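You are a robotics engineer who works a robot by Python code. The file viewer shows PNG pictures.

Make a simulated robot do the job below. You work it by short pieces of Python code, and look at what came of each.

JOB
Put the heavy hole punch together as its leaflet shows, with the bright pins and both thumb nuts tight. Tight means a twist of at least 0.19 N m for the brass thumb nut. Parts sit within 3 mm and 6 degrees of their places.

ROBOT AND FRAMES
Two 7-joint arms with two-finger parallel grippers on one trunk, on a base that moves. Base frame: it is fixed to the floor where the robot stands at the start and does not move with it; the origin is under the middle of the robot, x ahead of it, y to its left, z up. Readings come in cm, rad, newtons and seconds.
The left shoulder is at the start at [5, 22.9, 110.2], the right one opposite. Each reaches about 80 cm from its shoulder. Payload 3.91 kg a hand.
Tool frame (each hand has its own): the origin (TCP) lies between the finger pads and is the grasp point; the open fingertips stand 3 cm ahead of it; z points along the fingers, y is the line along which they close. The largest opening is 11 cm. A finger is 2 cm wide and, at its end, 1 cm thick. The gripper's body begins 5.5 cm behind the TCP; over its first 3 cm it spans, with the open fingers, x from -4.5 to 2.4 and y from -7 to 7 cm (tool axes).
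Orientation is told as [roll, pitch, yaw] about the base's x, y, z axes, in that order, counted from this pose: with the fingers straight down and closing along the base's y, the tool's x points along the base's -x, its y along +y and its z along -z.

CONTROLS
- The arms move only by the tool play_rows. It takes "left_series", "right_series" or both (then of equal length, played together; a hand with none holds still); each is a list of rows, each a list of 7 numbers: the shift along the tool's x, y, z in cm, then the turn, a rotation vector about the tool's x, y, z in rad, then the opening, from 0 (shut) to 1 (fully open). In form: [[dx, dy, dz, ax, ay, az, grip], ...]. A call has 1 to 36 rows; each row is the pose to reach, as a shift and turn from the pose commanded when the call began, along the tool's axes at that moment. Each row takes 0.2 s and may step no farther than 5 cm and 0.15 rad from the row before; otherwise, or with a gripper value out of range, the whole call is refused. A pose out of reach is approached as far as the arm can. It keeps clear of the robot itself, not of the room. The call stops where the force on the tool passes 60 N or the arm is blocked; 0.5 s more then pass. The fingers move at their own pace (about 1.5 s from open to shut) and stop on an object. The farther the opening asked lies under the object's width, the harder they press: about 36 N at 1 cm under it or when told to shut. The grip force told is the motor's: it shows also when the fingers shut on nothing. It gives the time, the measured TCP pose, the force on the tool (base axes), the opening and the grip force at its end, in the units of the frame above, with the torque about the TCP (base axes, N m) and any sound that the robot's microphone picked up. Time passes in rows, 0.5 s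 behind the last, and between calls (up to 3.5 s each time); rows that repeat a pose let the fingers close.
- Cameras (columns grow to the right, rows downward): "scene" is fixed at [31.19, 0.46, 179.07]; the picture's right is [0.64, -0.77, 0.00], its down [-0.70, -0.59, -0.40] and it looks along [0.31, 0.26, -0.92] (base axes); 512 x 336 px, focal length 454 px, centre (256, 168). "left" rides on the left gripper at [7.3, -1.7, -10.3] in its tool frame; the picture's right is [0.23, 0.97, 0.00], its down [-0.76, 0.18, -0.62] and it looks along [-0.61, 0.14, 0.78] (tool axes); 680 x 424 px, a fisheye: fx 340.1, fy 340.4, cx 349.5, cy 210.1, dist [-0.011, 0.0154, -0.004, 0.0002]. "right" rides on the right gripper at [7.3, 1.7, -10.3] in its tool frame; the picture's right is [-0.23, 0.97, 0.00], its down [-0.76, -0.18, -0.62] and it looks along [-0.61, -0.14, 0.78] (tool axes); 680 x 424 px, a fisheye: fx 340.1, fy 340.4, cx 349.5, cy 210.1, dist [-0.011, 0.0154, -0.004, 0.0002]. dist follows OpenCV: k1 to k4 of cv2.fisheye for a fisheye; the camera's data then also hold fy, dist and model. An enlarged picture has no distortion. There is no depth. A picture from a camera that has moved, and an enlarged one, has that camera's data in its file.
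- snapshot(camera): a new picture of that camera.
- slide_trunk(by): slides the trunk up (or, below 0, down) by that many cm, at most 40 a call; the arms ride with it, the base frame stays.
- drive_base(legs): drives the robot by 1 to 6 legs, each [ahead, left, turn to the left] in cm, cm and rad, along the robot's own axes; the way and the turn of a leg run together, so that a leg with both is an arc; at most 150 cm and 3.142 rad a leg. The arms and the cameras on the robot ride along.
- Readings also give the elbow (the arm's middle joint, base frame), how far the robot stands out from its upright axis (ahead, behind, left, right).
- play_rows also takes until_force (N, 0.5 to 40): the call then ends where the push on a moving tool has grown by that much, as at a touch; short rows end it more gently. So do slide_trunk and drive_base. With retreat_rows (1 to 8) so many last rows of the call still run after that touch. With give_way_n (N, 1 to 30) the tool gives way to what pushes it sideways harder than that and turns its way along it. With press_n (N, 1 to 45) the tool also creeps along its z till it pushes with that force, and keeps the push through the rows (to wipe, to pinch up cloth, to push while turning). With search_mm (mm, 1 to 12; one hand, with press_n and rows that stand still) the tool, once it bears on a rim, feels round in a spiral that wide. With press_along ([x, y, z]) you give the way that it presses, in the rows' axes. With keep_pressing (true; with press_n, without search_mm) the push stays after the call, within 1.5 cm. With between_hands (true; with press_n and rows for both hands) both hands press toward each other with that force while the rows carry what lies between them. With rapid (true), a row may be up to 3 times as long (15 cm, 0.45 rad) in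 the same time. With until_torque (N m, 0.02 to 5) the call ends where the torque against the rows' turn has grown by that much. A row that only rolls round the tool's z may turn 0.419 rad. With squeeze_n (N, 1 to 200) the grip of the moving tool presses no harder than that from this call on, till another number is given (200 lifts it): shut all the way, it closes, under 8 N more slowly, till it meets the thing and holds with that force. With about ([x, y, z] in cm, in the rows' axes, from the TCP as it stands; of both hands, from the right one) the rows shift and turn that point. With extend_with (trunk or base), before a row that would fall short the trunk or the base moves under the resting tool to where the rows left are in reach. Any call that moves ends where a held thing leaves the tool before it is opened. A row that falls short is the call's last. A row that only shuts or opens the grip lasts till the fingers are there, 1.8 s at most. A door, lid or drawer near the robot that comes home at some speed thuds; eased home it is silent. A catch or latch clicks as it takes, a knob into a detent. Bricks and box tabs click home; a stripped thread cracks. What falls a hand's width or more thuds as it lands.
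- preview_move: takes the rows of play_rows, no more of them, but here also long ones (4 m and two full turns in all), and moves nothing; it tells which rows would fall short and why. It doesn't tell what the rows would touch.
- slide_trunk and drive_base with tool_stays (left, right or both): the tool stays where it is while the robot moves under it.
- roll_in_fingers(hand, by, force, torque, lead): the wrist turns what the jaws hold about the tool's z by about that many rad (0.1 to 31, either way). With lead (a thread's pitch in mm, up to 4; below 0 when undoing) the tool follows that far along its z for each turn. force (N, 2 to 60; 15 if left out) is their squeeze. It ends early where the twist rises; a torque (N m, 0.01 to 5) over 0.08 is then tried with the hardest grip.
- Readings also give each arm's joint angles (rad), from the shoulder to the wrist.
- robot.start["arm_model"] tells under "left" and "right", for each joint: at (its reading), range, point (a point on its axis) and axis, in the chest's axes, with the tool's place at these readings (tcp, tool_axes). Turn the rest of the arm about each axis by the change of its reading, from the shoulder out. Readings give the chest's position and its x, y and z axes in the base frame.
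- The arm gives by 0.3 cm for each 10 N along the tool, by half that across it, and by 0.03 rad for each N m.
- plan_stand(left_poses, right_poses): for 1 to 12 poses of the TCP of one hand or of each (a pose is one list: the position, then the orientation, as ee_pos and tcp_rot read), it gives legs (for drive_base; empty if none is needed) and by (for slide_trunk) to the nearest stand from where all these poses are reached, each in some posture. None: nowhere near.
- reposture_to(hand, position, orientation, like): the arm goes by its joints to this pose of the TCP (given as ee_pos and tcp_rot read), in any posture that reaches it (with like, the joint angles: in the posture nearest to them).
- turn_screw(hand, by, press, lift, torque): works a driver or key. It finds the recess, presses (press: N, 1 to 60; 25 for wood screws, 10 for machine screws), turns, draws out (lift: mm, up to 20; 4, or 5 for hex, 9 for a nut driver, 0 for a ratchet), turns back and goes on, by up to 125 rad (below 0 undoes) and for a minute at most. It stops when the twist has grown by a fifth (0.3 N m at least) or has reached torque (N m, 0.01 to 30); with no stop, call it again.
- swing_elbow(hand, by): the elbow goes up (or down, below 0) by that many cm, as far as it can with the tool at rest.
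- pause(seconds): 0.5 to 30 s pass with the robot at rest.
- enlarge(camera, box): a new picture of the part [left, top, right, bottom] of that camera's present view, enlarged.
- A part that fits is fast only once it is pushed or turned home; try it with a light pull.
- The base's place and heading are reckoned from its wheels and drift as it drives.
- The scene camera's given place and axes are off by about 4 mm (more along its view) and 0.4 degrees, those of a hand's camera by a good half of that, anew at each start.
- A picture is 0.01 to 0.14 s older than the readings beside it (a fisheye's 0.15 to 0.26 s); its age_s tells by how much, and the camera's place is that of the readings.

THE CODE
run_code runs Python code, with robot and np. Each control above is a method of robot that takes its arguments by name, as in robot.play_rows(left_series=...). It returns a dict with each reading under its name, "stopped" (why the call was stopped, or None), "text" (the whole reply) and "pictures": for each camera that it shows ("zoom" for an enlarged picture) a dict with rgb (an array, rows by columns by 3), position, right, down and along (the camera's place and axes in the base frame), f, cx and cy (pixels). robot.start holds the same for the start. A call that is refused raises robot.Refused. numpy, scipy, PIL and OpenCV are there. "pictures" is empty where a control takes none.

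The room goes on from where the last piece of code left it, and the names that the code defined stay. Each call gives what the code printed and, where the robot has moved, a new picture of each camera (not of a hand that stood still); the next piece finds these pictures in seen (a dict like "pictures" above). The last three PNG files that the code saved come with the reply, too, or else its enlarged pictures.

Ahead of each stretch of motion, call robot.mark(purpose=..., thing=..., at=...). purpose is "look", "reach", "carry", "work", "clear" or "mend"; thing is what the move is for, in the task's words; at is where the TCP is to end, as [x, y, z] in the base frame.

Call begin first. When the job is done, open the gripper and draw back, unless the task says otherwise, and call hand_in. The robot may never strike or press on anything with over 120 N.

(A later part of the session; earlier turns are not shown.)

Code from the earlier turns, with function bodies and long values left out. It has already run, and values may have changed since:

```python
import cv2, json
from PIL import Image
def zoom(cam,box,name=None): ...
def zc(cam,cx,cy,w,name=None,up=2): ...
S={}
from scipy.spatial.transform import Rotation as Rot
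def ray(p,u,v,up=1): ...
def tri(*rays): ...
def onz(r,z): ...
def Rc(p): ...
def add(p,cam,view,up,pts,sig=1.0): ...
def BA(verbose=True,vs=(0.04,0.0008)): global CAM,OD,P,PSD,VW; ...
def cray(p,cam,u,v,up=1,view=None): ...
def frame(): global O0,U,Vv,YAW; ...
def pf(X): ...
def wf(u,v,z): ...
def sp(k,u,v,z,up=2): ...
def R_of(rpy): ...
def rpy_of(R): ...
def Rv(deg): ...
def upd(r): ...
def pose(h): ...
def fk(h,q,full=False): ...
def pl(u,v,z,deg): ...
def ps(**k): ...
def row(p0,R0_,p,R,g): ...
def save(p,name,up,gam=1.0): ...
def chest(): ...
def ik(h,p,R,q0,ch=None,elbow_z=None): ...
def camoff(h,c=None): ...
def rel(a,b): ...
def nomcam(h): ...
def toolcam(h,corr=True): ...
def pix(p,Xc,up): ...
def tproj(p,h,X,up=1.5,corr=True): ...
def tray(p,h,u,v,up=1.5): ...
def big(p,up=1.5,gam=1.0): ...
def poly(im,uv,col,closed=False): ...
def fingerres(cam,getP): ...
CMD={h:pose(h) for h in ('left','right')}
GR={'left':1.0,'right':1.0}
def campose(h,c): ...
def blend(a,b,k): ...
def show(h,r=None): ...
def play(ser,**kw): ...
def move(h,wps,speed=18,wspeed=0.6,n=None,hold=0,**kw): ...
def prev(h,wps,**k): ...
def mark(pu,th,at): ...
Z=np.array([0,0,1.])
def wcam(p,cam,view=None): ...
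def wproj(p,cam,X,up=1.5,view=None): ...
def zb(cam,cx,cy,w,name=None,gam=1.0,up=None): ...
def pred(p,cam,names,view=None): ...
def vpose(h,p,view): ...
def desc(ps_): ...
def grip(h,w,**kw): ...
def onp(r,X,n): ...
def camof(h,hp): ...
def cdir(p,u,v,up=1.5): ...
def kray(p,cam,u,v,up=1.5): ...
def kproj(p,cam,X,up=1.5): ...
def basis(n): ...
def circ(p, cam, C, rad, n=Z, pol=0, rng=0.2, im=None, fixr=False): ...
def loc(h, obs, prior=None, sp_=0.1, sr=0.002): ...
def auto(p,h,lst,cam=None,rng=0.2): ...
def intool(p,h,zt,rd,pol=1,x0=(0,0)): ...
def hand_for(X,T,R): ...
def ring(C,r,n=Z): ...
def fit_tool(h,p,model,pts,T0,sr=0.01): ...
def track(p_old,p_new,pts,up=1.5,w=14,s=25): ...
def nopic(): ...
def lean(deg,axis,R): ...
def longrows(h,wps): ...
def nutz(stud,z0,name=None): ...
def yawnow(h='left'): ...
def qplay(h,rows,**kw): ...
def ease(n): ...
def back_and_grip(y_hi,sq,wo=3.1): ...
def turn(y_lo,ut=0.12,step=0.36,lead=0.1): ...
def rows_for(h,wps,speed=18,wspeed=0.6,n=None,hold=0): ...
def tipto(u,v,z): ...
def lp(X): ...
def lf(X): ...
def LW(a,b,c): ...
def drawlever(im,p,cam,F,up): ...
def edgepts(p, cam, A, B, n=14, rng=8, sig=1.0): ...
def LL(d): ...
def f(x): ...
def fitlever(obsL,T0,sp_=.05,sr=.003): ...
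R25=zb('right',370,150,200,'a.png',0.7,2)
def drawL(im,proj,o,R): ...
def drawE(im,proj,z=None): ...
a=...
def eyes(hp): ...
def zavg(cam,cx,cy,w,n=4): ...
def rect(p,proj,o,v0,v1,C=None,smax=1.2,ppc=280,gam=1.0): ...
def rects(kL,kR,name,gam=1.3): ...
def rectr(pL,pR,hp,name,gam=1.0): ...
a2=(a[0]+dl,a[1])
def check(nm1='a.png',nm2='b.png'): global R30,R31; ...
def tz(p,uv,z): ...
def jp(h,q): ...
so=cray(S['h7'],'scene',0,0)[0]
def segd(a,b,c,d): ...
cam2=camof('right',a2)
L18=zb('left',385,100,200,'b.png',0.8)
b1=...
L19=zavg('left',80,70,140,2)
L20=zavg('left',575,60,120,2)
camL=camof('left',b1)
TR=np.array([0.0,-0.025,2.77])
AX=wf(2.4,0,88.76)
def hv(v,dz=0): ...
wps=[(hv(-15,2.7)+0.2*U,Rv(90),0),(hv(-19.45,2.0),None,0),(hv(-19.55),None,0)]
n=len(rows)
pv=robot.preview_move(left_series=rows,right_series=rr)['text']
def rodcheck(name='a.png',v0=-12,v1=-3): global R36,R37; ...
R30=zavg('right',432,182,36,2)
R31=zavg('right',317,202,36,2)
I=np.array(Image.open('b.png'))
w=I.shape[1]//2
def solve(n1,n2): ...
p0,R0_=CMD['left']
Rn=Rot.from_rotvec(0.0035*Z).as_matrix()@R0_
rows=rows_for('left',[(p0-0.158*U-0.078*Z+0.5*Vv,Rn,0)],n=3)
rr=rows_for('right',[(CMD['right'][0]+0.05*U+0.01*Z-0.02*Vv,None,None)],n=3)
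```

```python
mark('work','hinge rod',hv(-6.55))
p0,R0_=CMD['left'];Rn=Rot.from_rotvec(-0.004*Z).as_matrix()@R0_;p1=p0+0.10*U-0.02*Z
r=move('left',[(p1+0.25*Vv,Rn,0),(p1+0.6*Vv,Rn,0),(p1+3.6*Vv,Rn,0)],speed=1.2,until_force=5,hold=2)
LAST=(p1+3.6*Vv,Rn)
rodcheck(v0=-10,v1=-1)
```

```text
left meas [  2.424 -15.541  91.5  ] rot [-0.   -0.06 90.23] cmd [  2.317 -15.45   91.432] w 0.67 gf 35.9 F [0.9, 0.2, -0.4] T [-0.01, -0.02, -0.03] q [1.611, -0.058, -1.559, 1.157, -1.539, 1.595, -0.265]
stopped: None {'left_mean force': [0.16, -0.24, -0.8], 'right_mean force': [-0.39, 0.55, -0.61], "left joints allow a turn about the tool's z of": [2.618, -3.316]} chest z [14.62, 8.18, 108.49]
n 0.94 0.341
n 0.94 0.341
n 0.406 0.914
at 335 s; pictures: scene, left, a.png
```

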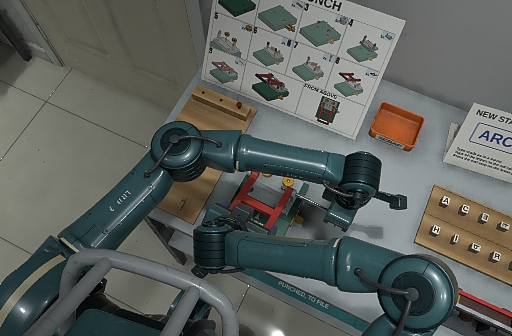

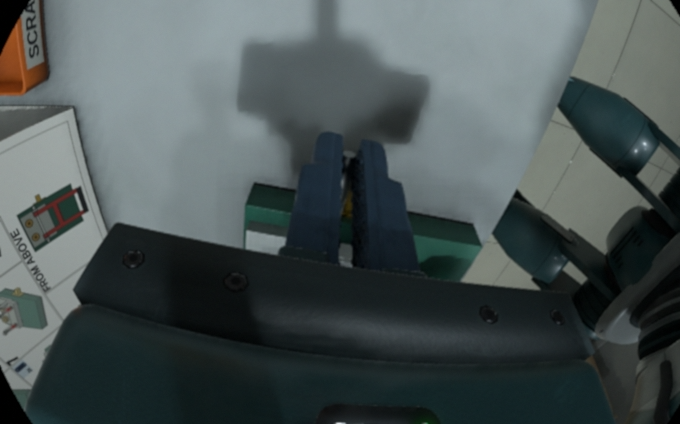

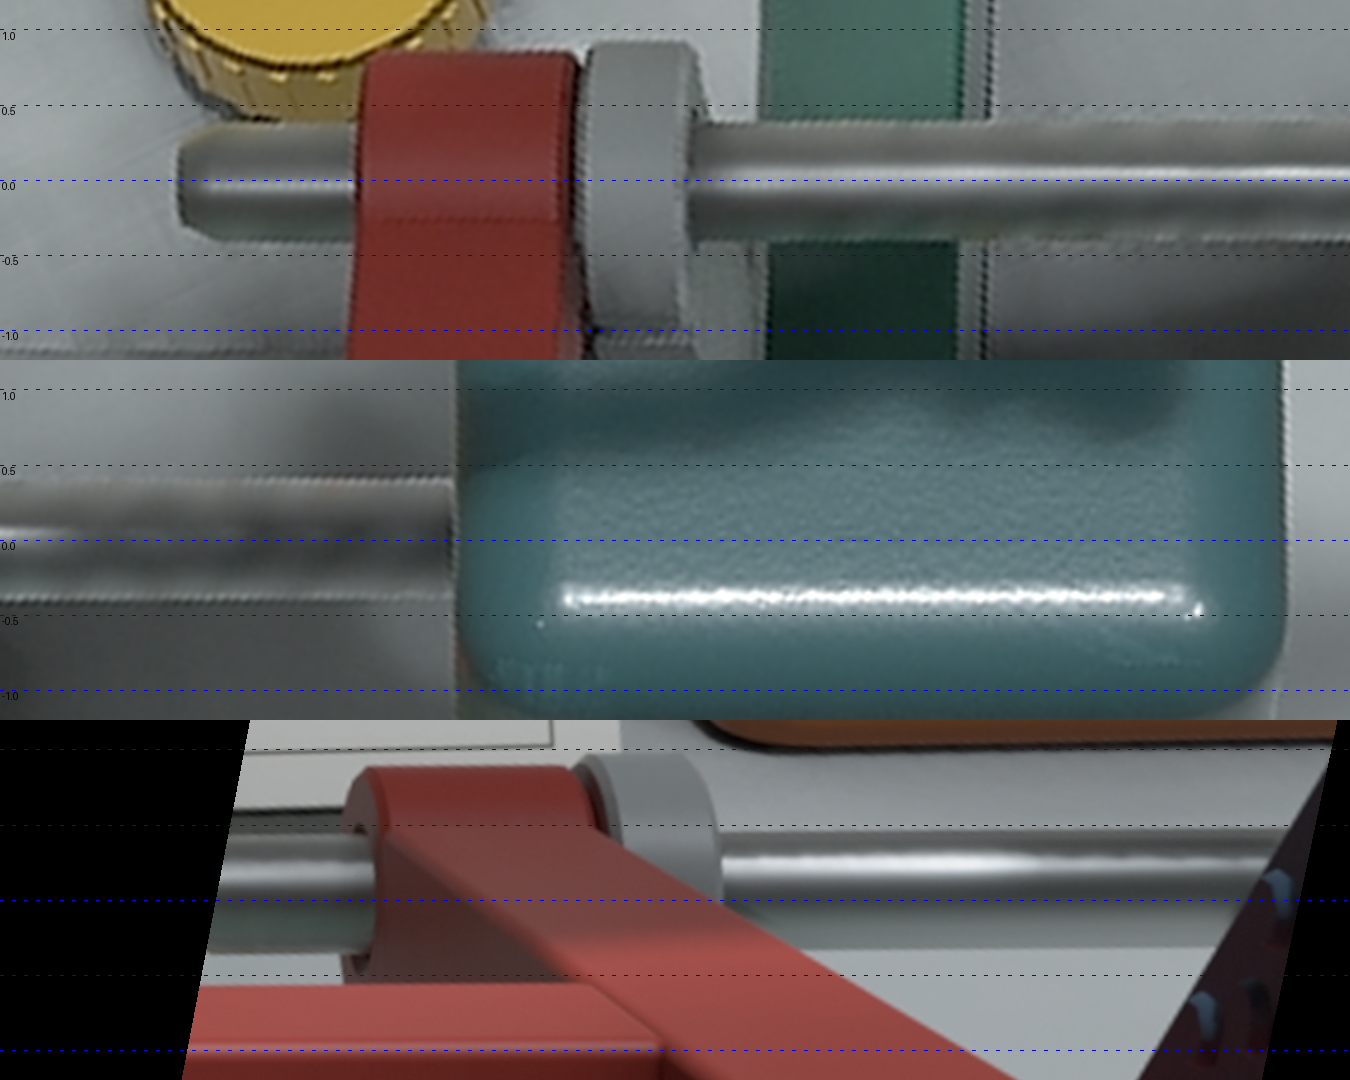

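```python
p0,R0_=CMD['left'];Rn=Rot.from_rotvec(-0.004*Z+0.002*U).as_matrix()@R0_
LAST=(p0-0.03*U-0.04*Z+8.86*Vv,Rn);START=(p0,R0_)
r=move('left',[(p0-0.04*U-0.035*Z+4*Vv,Rn,0),(LAST[0],Rn,0)],speed=2.2,until_force=6,hold=2)
def rodfull(name='a.png'):
    S['r6']=zavg('scene',258,176,85,2);S['r7']=zavg('scene',290,192,85,2);pL=zavg('right',440,180,80,2);pR=zavg('right',305,202,80,2)
    A=rect(S['r6'],lambda X:wproj(S['r6'],'scene',X,1),so,0,8,ppc=150,gam=.8,smax=1.1);A2=rect(S['r7'],lambda X:wproj(S['r7'],'scene',X,1),so,-8,0,ppc=150,gam=.8,smax=1.1)
    B=rect(pL,lambda X:kproj(pL,cam2,X,1),cam2[0],0,8,ppc=150,gam=.8,smax=1.1);B2=rect(pR,lambda X:kproj(pR,cam2,X,1),cam2[0],-8,0,ppc=150,gam=.8,smax=1.1)
    Image.fromarray(np.vstack([A,A2,B,B2])).save(name)
rodfull();print(r['text'][:1500])
```

```text
Traceback (most recent call last):
  File "code133", line 3, in <module>
    r=move('left',[(p0-0.04*U-0.035*Z+4*Vv,Rn,0),(LAST[0],Rn,0)],speed=2.2,until_force=6,hold=2)
  File "code22", line 57, in move
    def move(h,wps,speed=18,wspeed=0.6,n=None,hold=0,**kw): return play({h:rows_for(h,wps,speed,wspeed,n,hold)},**kw)
                                                                   ~~~~^^^^^^^^^^^^^^^^^^^^^^^^^^^^^^^^^^^^^^^^^^^^^^
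  File "code22", line 48, in play
    r=upd(robot.play_rows(**{h+'_series':v for h,v in ser.items()},**kw))
  File "code14", line 13, in upd
    LAST.update({k:v for k,v in r.items() if k!='pictures'});return r
    ^^^^^^^^^^^
AttributeError: 'tuple' object has no attribute 'update'
at 340 s; pictures: scene, left
```

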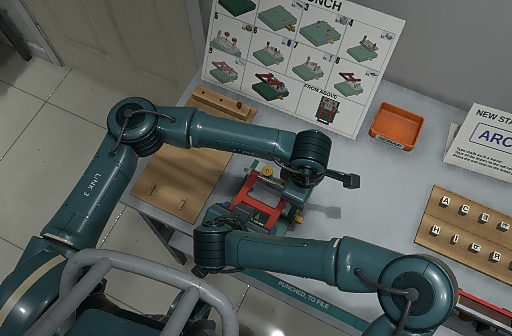

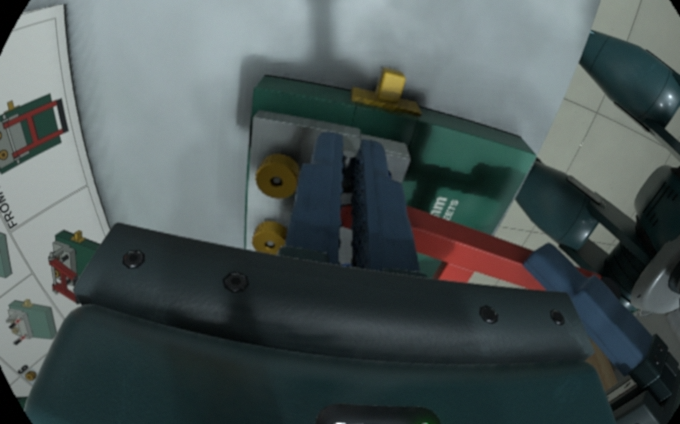

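```python
GOAL=LAST;LAST={}
r=upd(robot.snapshot(camera='scene'));print(r['text'][:1800])
def rodfull(name='a.png'):
    S['r6']=zavg('scene',258,176,85,2);S['r7']=zavg('scene',290,192,85,2);pL=zavg('right',440,180,80,2);pR=zavg('right',305,202,80,2)
    A=rect(S['r6'],lambda X:wproj(S['r6'],'scene',X,1),so,0,8,ppc=150,gam=.8,smax=1.1);A2=rect(S['r7'],lambda X:wproj(S['r7'],'scene',X,1),so,-8,0,ppc=150,gam=.8,smax=1.1)
    B=rect(pL,lambda X:kproj(pL,cam2,X,1),cam2[0],0,8,ppc=150,gam=.8,smax=1.1);B2=rect(pR,lambda X:kproj(pR,cam2,X,1),cam2[0],-8,0,ppc=150,gam=.8,smax=1.1)
    Image.fromarray(np.vstack([A,A2,B,B2])).save(name)
rodfull()
```

```text
taken
n 0.94 0.341
n 0.94 0.341
n 0.406 0.914
n 0.406 0.914
at 340 s; pictures: a.png
```

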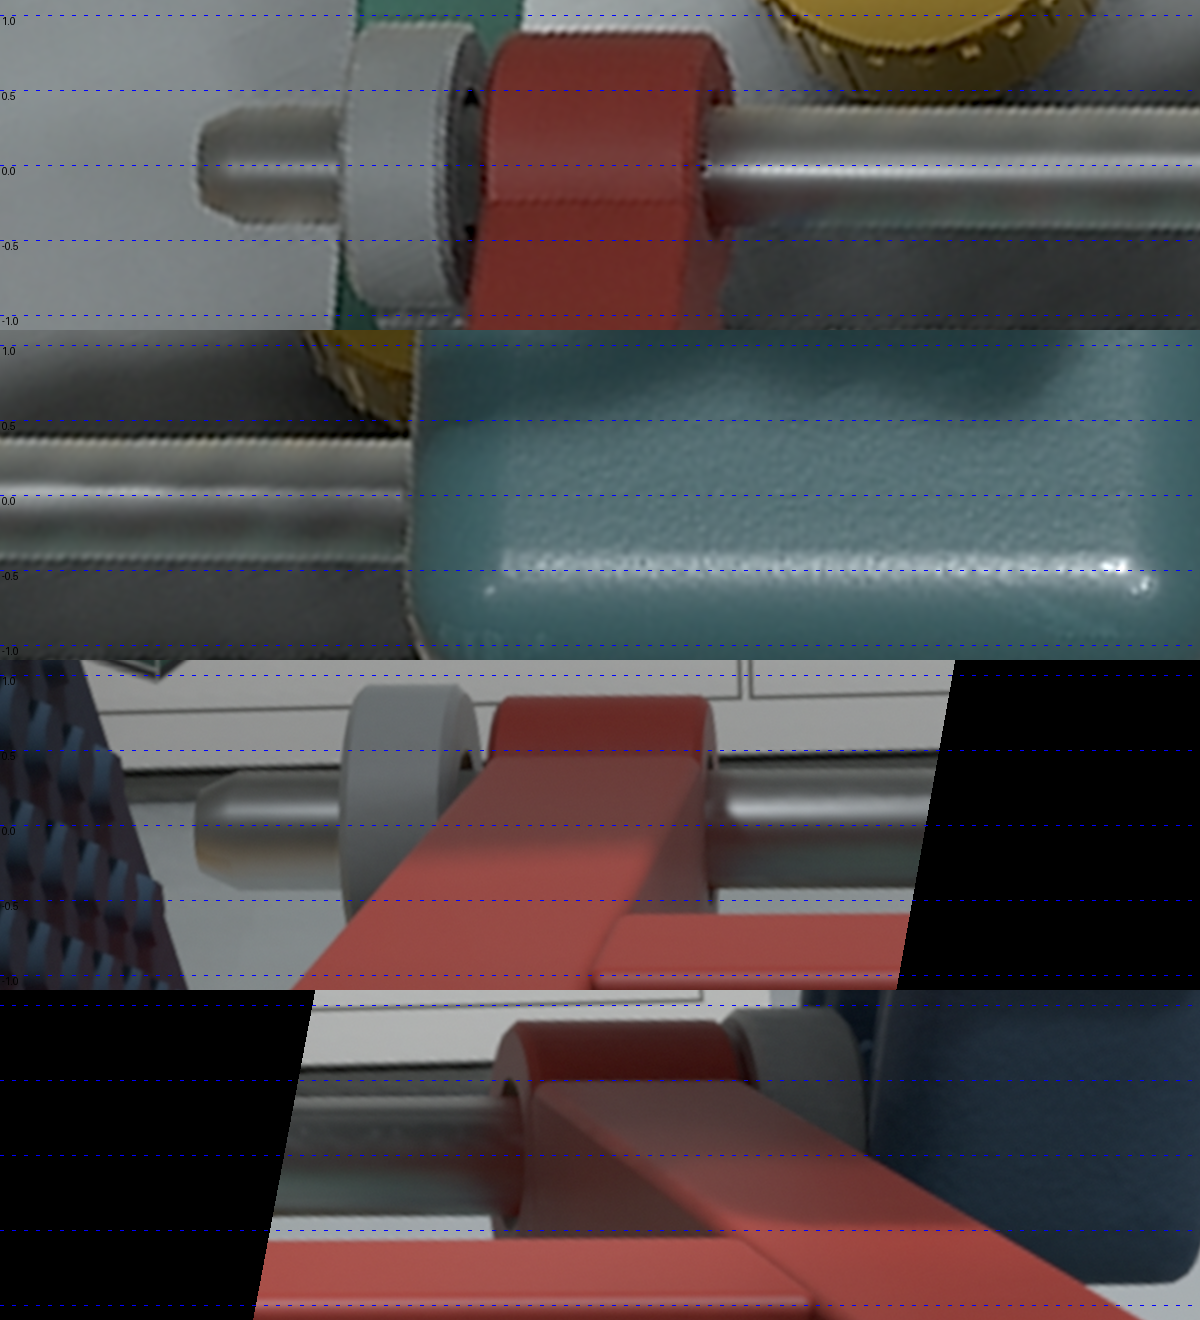

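```python
S['lf2']=zavg('scene',327,110,30,2);Image.fromarray(big(S['lf2'],2,.9)).save('a.png')
R38=zavg('right',372,232,60,2);Image.fromarray(big(R38,2,.9)[::-1,::-1]).save('b.png')
L21=zavg('left',345,165,100,2);Image.fromarray(big(L21,1.5,.6)).save('c.png')
```

```text
at 340 s; pictures: a.png, b.png, c.png
```

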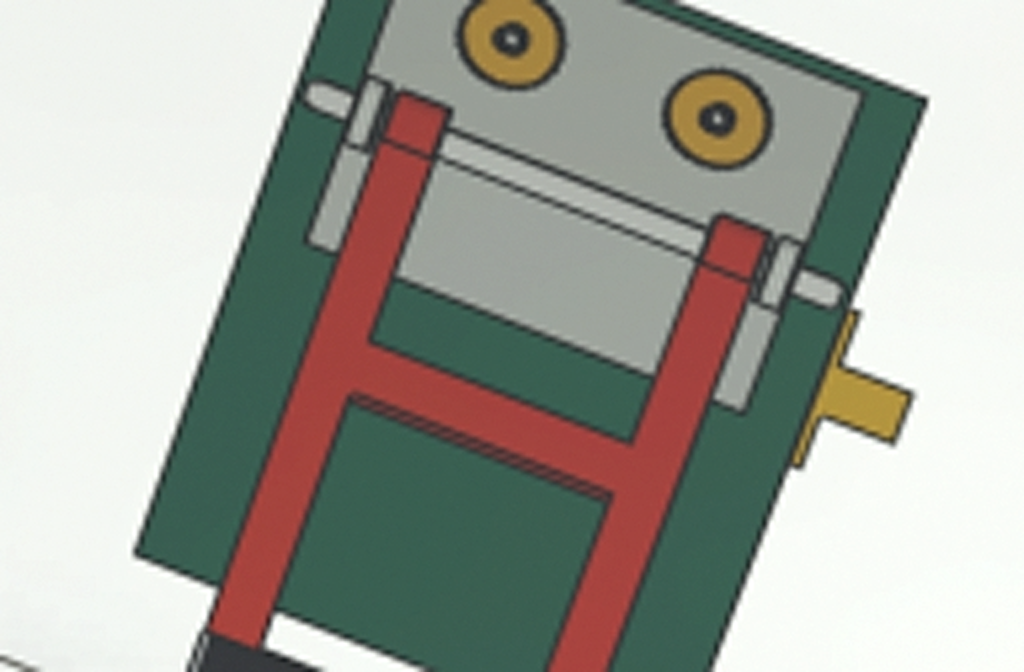

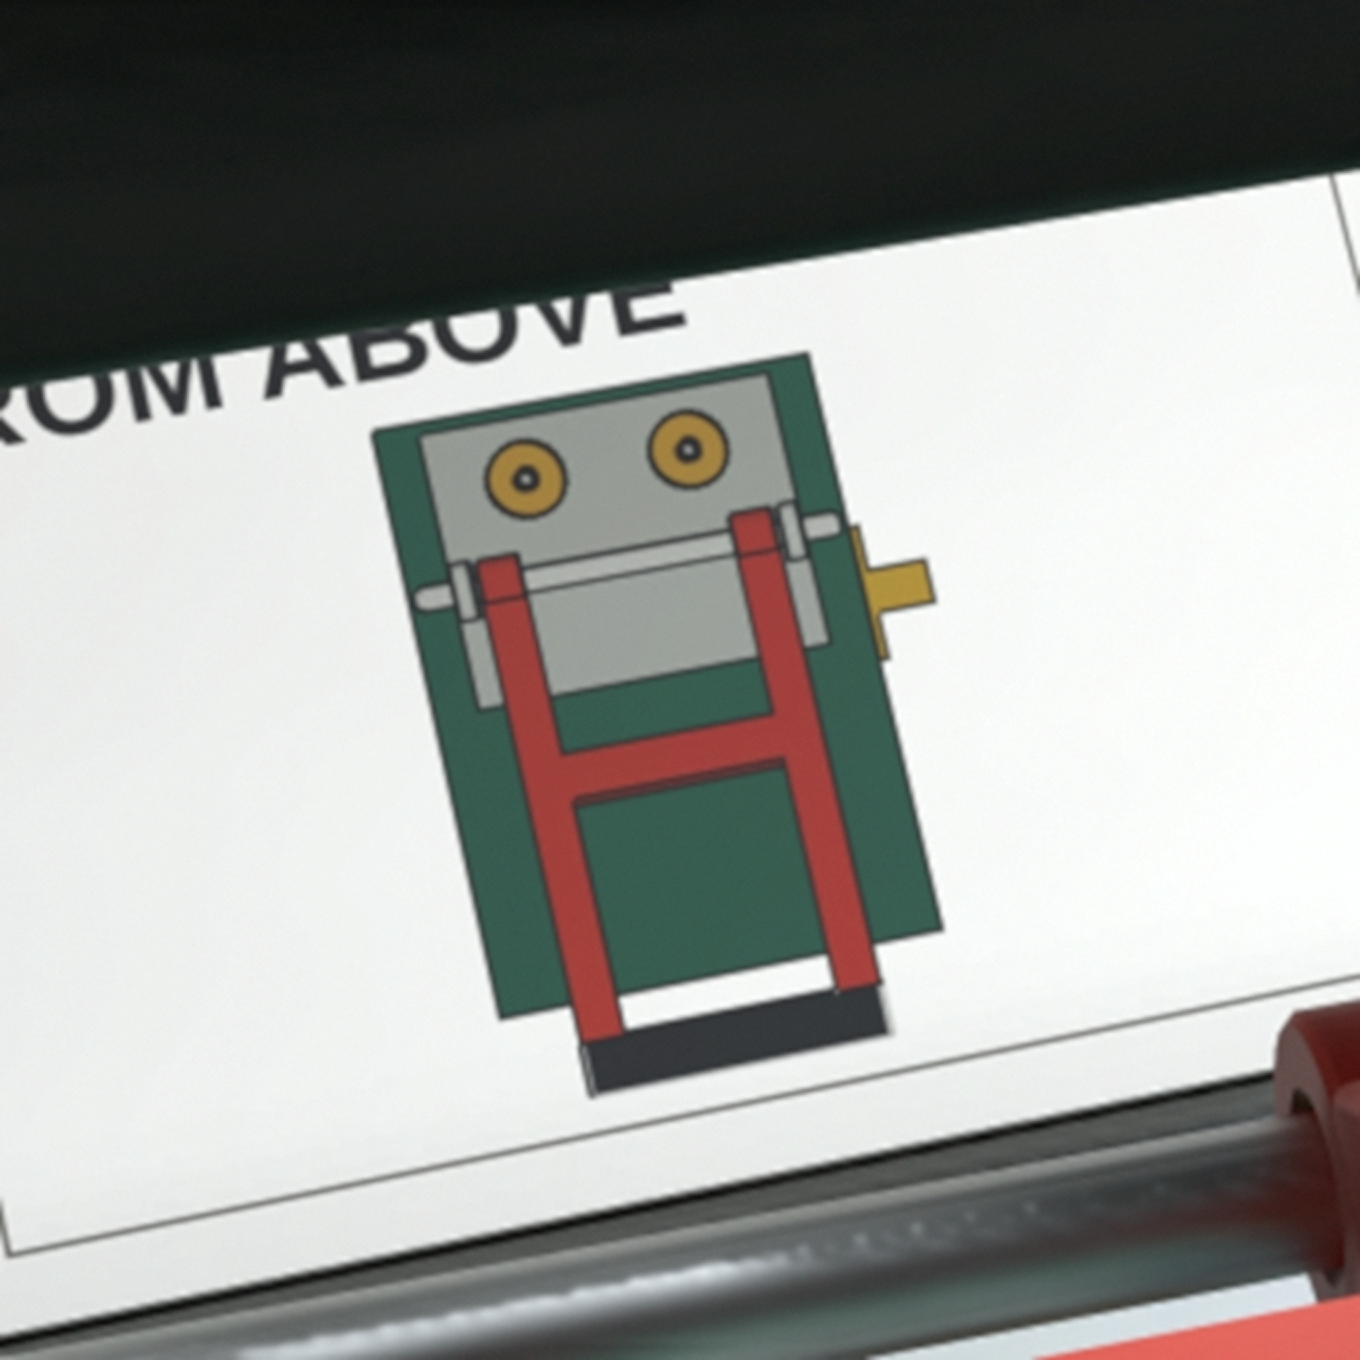

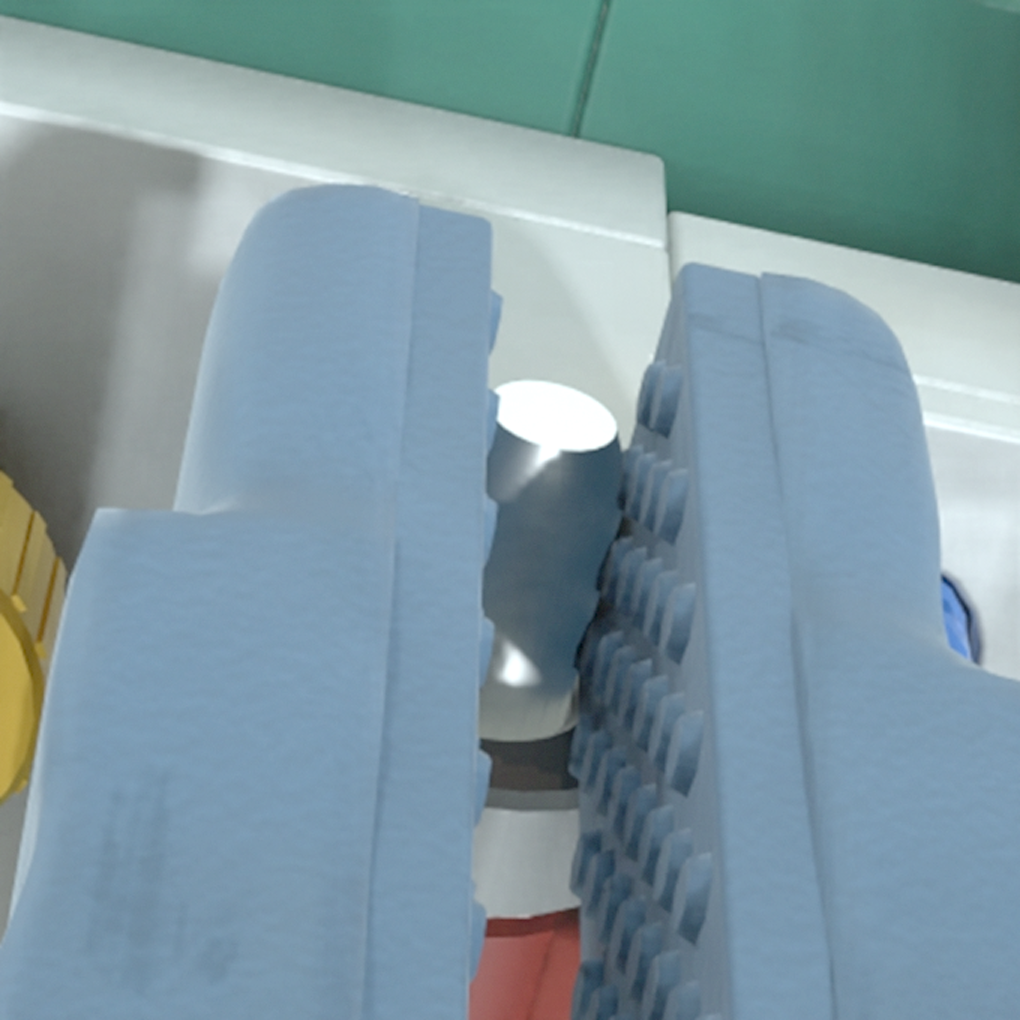

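```python
CMD['left']=GOAL;GR['left']=0
r=move('left',[(GOAL[0]+0.12*Vv,None,0)],n=3,until_force=6,hold=2)
print(r['text'][:900]);rodfull()
```

```text
left meas [ 2.239 -6.616 91.59 ] rot [ 0.06  0.17 89.77] cmd [ 2.287 -6.47  91.392] w 0.67 gf 36.3 F [-0.5, -3.5, -0.3] T [-0.05, 0.02, 0.07] q [1.607, 0.239, -1.555, 1.475, -1.538, 1.595, -0.251]
stopped: None {'left_mean force': [0.2, -3.29, 0.14], 'right_mean force': [0.33, 0.11, -0.6], "left joints allow a turn about the tool's z of": [2.618, -3.316]} chest z [14.62, 8.15, 108.49]
time_s: 341.3
left_ee_pos: [61.51, 14.37, 91.59]
left_tcp_rot: [0.001, 0.003, 1.772]
left_ft_force: [-0.5, -3.5, -0.3]
left_mean force: [0.2, -3.29, 0.14]
left_wrist_torque: [-0.05, 0.02, 0.07]
left_width: 0.67
left_gripper_force: 36.3
left_joint angles: [1.607, 0.239, -1.555, 1.475, -1.538, 1.595, -0.251]
left_elbow: [46.39, 40.39, 109.54]
right_ee_pos: [49.17, 18.47, 93.88]
right_tcp_rot: [0.001, -0.545, 0.203]
right_ft_force: [0.7, 0.2, -0.8]
right_mean force: [0.33, 0.11, -0.6]
right_wrist_torque: [0.03, -0.05, 0.01]
right_width: 9.42
right_gripper_force: 35.8
right_joint angles: [2.039, 0.016, -1.841, 2.053, -1.789, 1.328, -1.141]
right_elbow: [49.52, -9.31, 122.06]
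left joints allow a turn about the tool's z of: [2.618, -3.316]
trunk travel left (down, up): [-30.6, 19.7]
robot x, y, heading: [14.47, 7.98, 0.118]
stands out: [53.1, 29.5, 34.0, 29.5]
chest position: [14.62, 8.15, 108
n 0.94 0.341
n 0.94 0.341
n 0.406 0.914
n 0.406 0.914
at 341 s; pictures: scene, a.png
```

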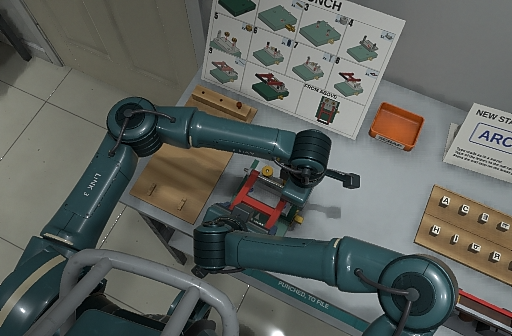

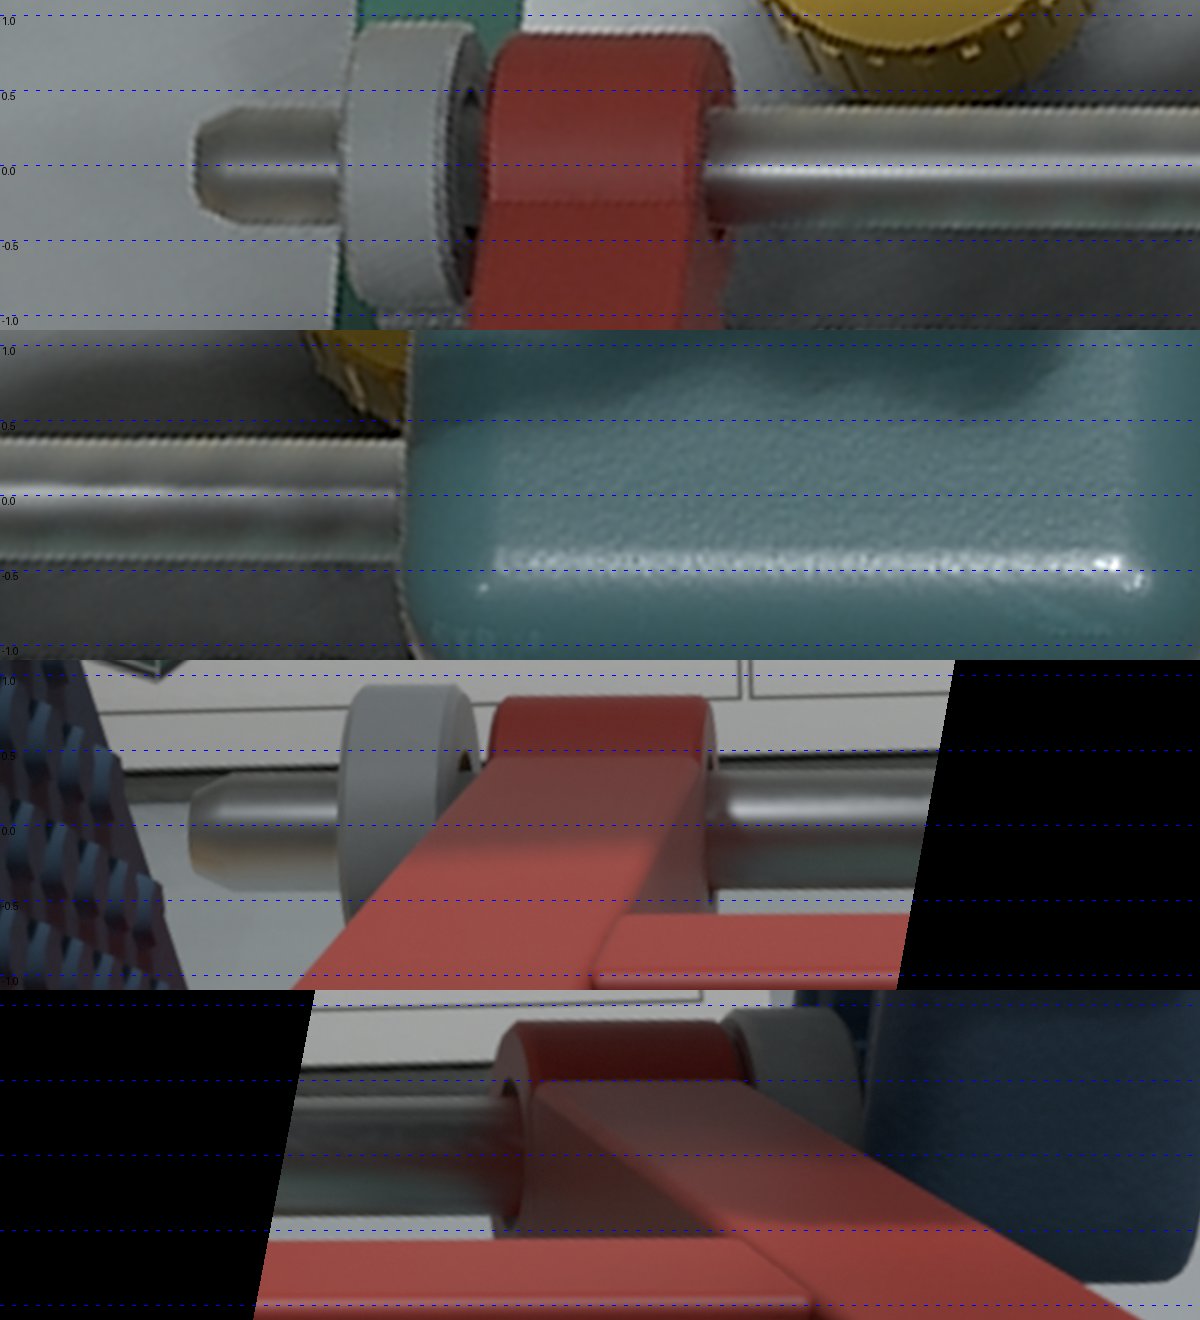

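```python
cam1=camof('right',a)
pc=wf(-0.01,0,88.0)
A=rect(R25,lambda X:kproj(R25,cam1,X,1),cam1[0],-6,-2,C=pc,ppc=250,gam=1.0,smax=1.0)
B=rect(S['b7'],lambda X:wproj(S['b7'],'scene',X,1),so,-6,-2,C=pc,ppc=250,gam=1.0,smax=1.0)
Image.fromarray(np.vstack([A,B])).save('a.png')
# leaflet top view: homography from base corners
src=np.float32([[372,431],[808,352],[943,930],[500,1020]]);dst=np.float32([[7.95,6.97],[7.95,-6.97],[-10.92,-6.97],[-10.92,6.97]]);H=cv2.getPerspectiveTransform(src,dst)
print(cv2.perspectiveTransform(np.float32([[[526,479],[688,449],[415,600],[841,523],[593,1096],[889,1034],[583,1043],[878,984],[563,753],[773,713],[574,800],[785,759],[576,807],[786,767]]]),H)[0].round(2))
L22=zavg('left',70,268,80,2);Image.fromarray(big(L22,1.5,.8)).save('b.png')
```

```text
n 0.547 0.837
n 0.949 0.316
[[  5.56   2.61]
 [  5.56  -2.56]
 [  2.42   6.78]
 [  2.33  -6.76]
 [-13.77   4.7 ]
 [-13.74  -4.59]
 [-12.12   4.65]
 [-12.16  -4.61]
 [ -3.18   3.33]
 [ -3.21  -3.31]
 [ -4.69   3.32]
 [ -4.7   -3.36]
 [ -4.92   3.3 ]
 [ -4.95  -3.33]]
at 341 s; pictures: a.png, b.png
```

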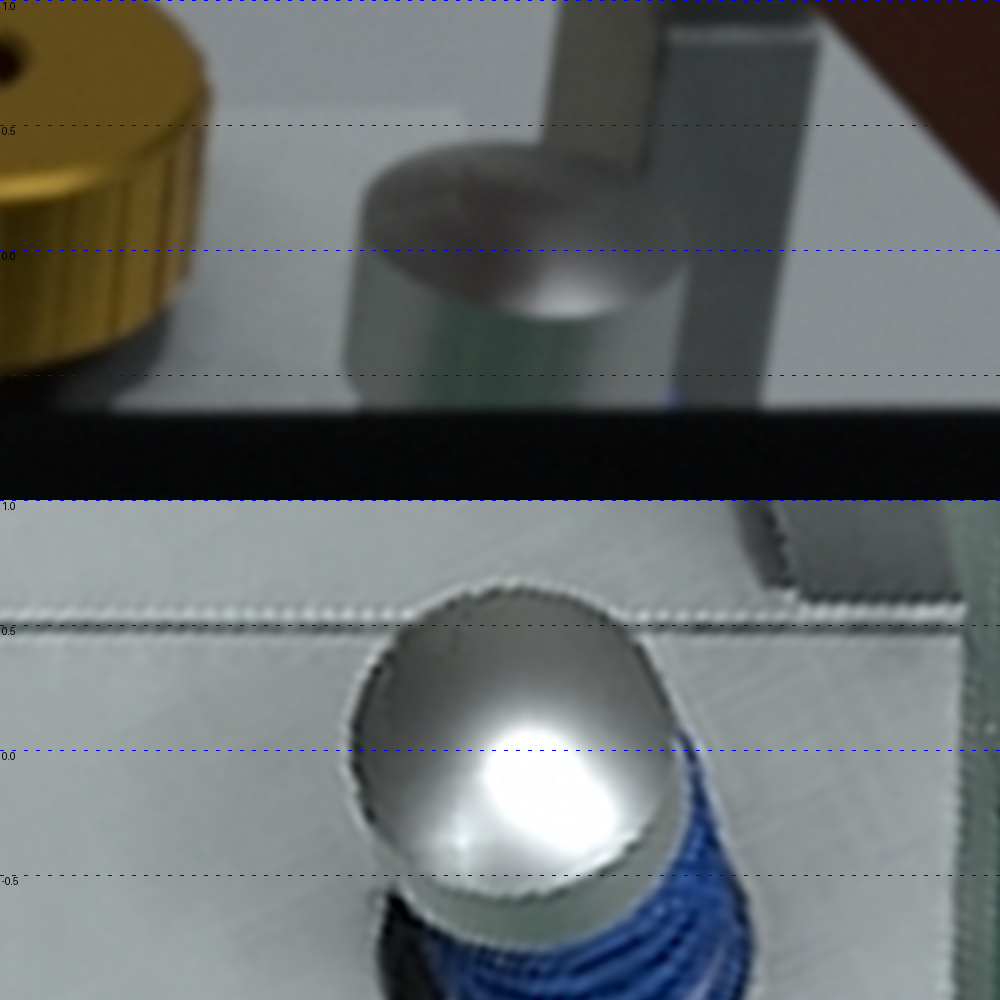

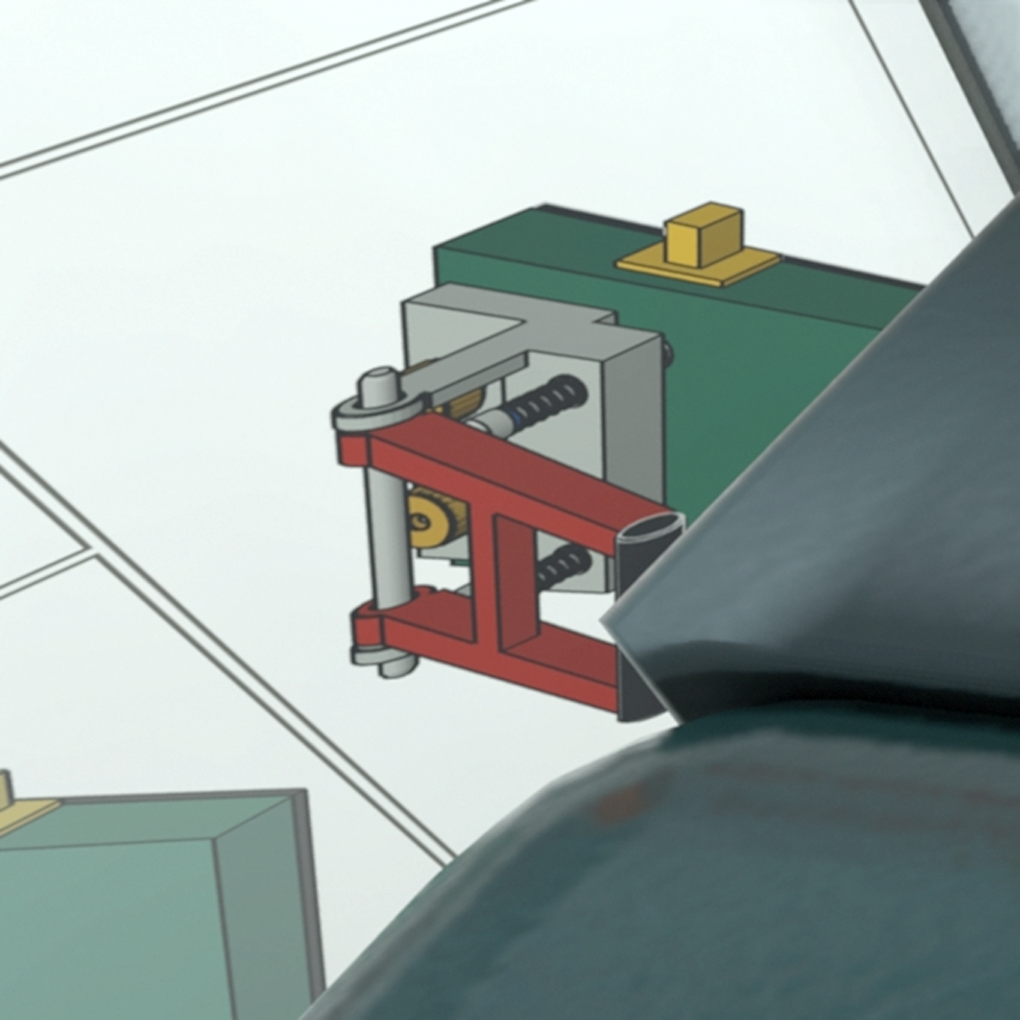

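```python
p0,R0_=CMD['left'];end=wf(3,24,101)
mark('clear','hinge rod',end)
rows=[[0.04,0,0,0,0,0,1.6/11],[0.05,0,0,0,0,0,2.4/11],[0.05,0,0,0,0,0,2.4/11],[0.08,0,0,0,0,0,2.4/11]]
CMD['left']=(p0+R0_@np.array([.08,0,0]),R0_);GR['left']=2.4/11
r2=rows_for('left',[(p0-0.6*Vv+1.6*Z,None,2.4),(p0+1.5*U+0.5*Vv+6*Z,None,3),(wf(5,8,100.5),Rv(85),4),(end,Rv(70),5)],speed=16)
CMD['left']=(p0,R0_);GR['left']=0
for q in r2: q[0]+=0.08
rows+=r2;pv=robot.preview_move(left_series=rows)['text'];print(len(rows),pv)
print([tuple(pf(p0+R0_@np.array(q[:3])).round(1).tolist()) for q in rows[:12]])
if 'every row' in pv:
    r=play({'left':rows});rodfull();S['f1']=zb('scene',270,195,120,'b.png',.9)
```

```text
19 every row is in reach
[(2.3, -6.5, 91.4), (2.3, -6.5, 91.4), (2.3, -6.5, 91.4), (2.3, -6.5, 91.4), (2.2, -6.9, 91.9), (2.3, -7.1, 93.2), (3.4, -6.5, 96.2), (3.9, -5.3, 97.9), (4.2, -3.0, 98.8), (4.5, -0.0, 99.5), (4.8, 3.3, 100.1), (4.9, 6.6, 100.4)]
left meas [  2.85  23.89 101.06] rot [-0.17  0.   69.94] cmd [  3.  24. 101.] w 5.07 gf 0.0 F [-0.5, 0.9, 0.5] T [0.04, 0.0, -0.03] q [1.737, 1.037, -1.419, 1.728, -1.438, 1.843, -1.117]
stopped: None {"left joints allow a turn about the tool's z of": [1.745, -4.014]} chest z [14.62, 8.18, 108.5]
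n 0.94 0.341
n 0.94 0.341
n 0.406 0.914
n 0.406 0.914
at 346 s; pictures: scene, left, a.png, b.png
```

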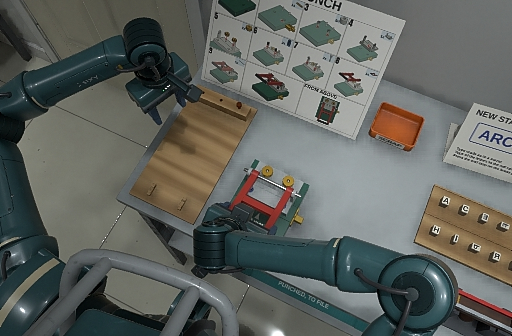

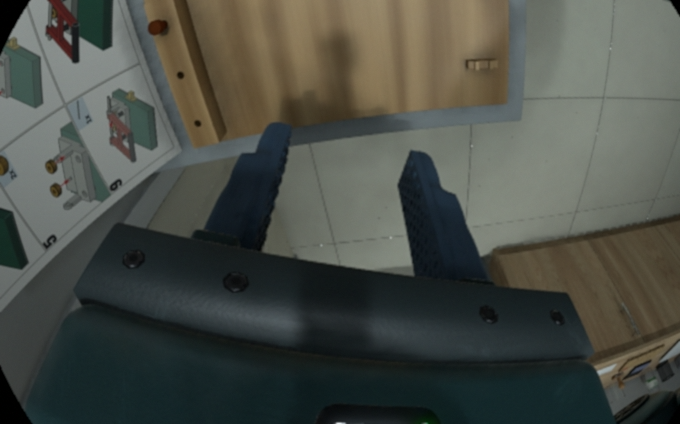

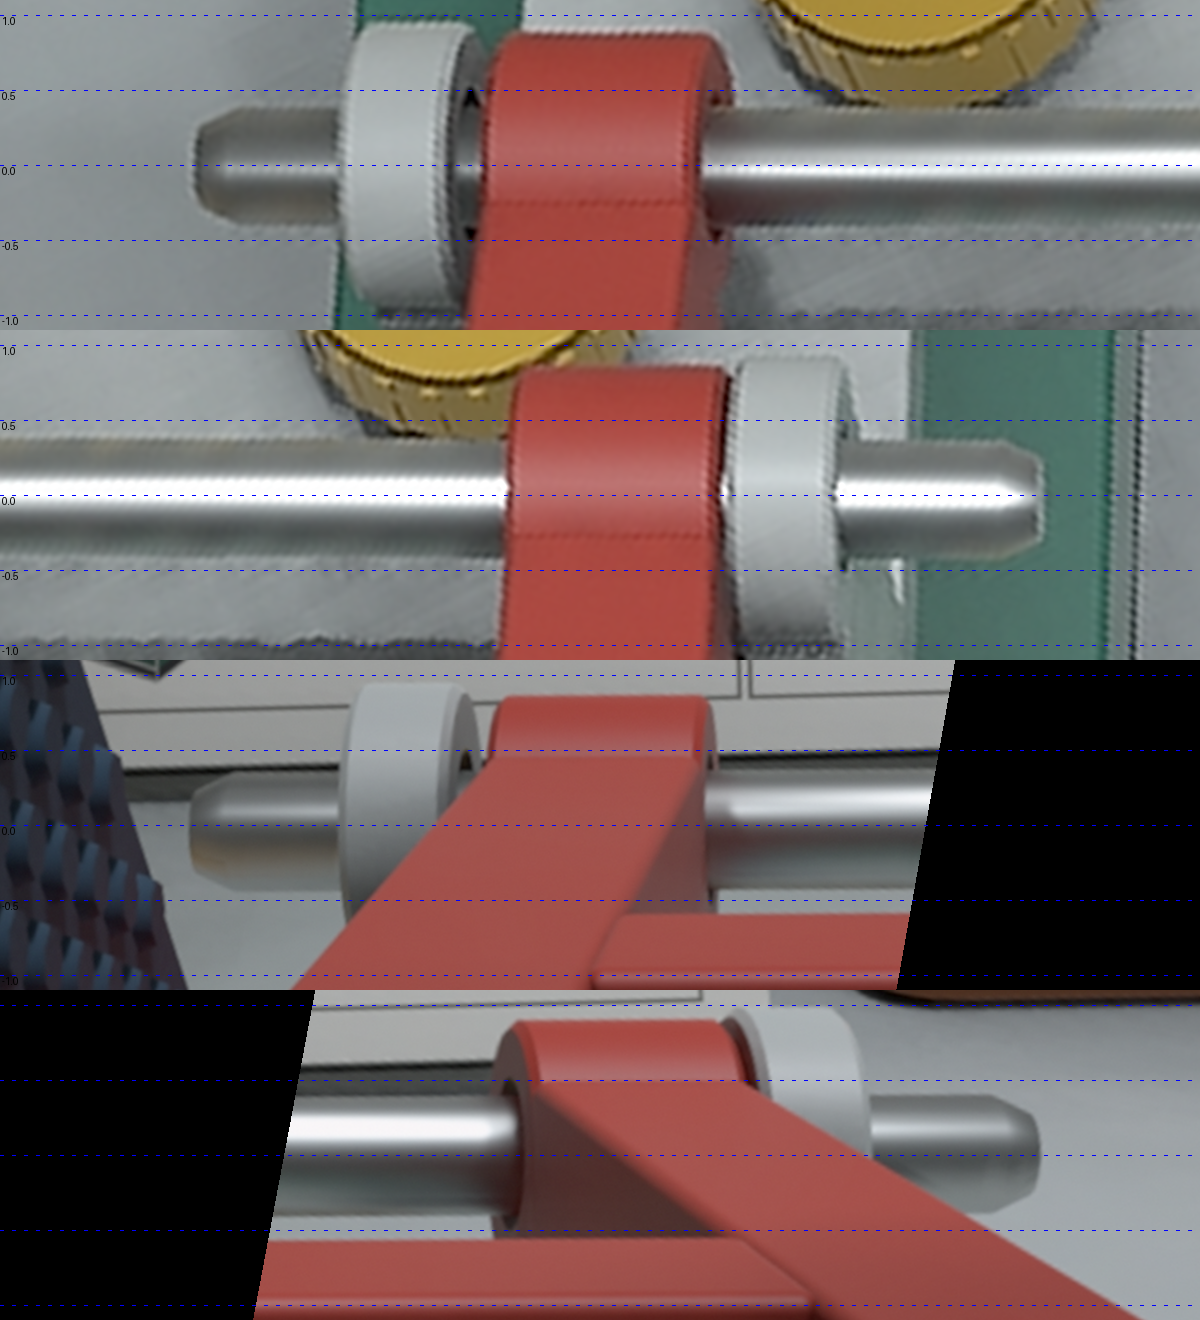

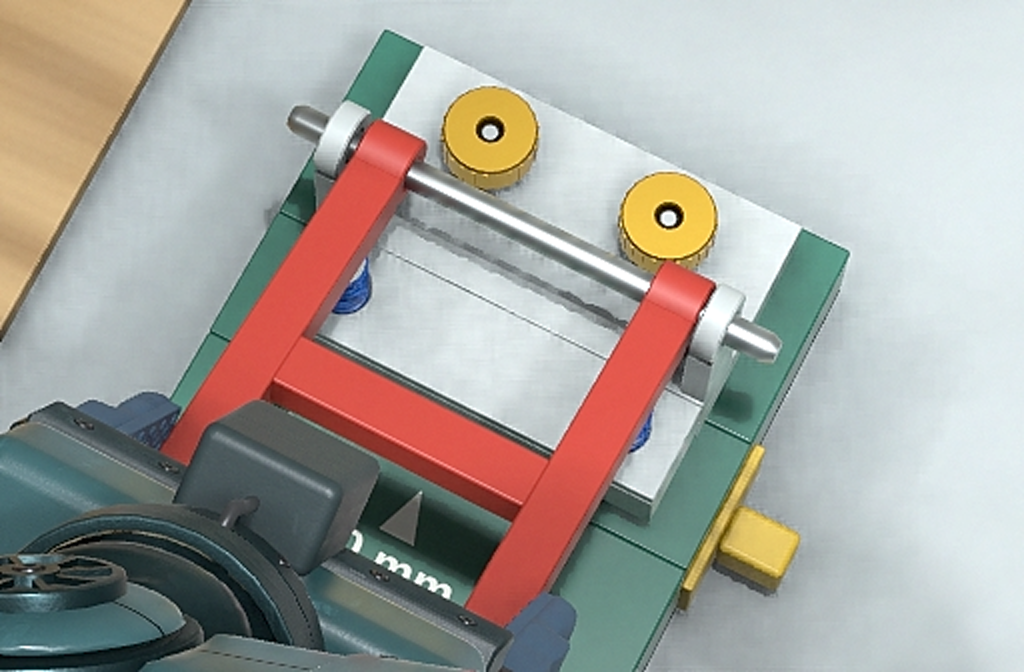

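```python
Rpre=zavg('right',362,160,130,2)
p0,R0_=CMD['right'];Q=Rot.from_rotvec(-np.radians(3.0)*Vv).as_matrix();pe=AX+Q@(p0-AX)+0.03*Vv
mark('carry','red lever',pe)
r=move('right',[(pe,Q@R0_,None)],n=4,until_force=4,hold=2)
Rpost=zavg('right',362,160,130,2);Image.fromarray(np.vstack([big(Rpre,1.5,.8)[150:800],big(Rpost,1.5,.8)[150:800]])).save('b.png');rodfull()
```

```text
right meas [-9.187 -0.12  93.34 ] rot [  0.23 -34.32   0.16] cmd [-9.194  0.031 93.299] w 9.42 gf 36.1 F [-0.5, -0.2, 1.1] T [0.14, -0.16, -0.04] q [2.042, -0.009, -1.864, 2.084, -1.859, 1.339, -1.072]
stopped: None {'left_mean force': [0.25, -0.26, -0.09], 'right_mean force': [0.19, -0.13, 0.95], "right joints allow a turn about the tool's z of": [4.363, -1.92]} chest z [14.61, 8.17, 108.5]
n 0.94 0.341
n 0.94 0.341
n 0.406 0.914
n 0.406 0.914
at 348 s; pictures: scene, right, b.png, a.png
```

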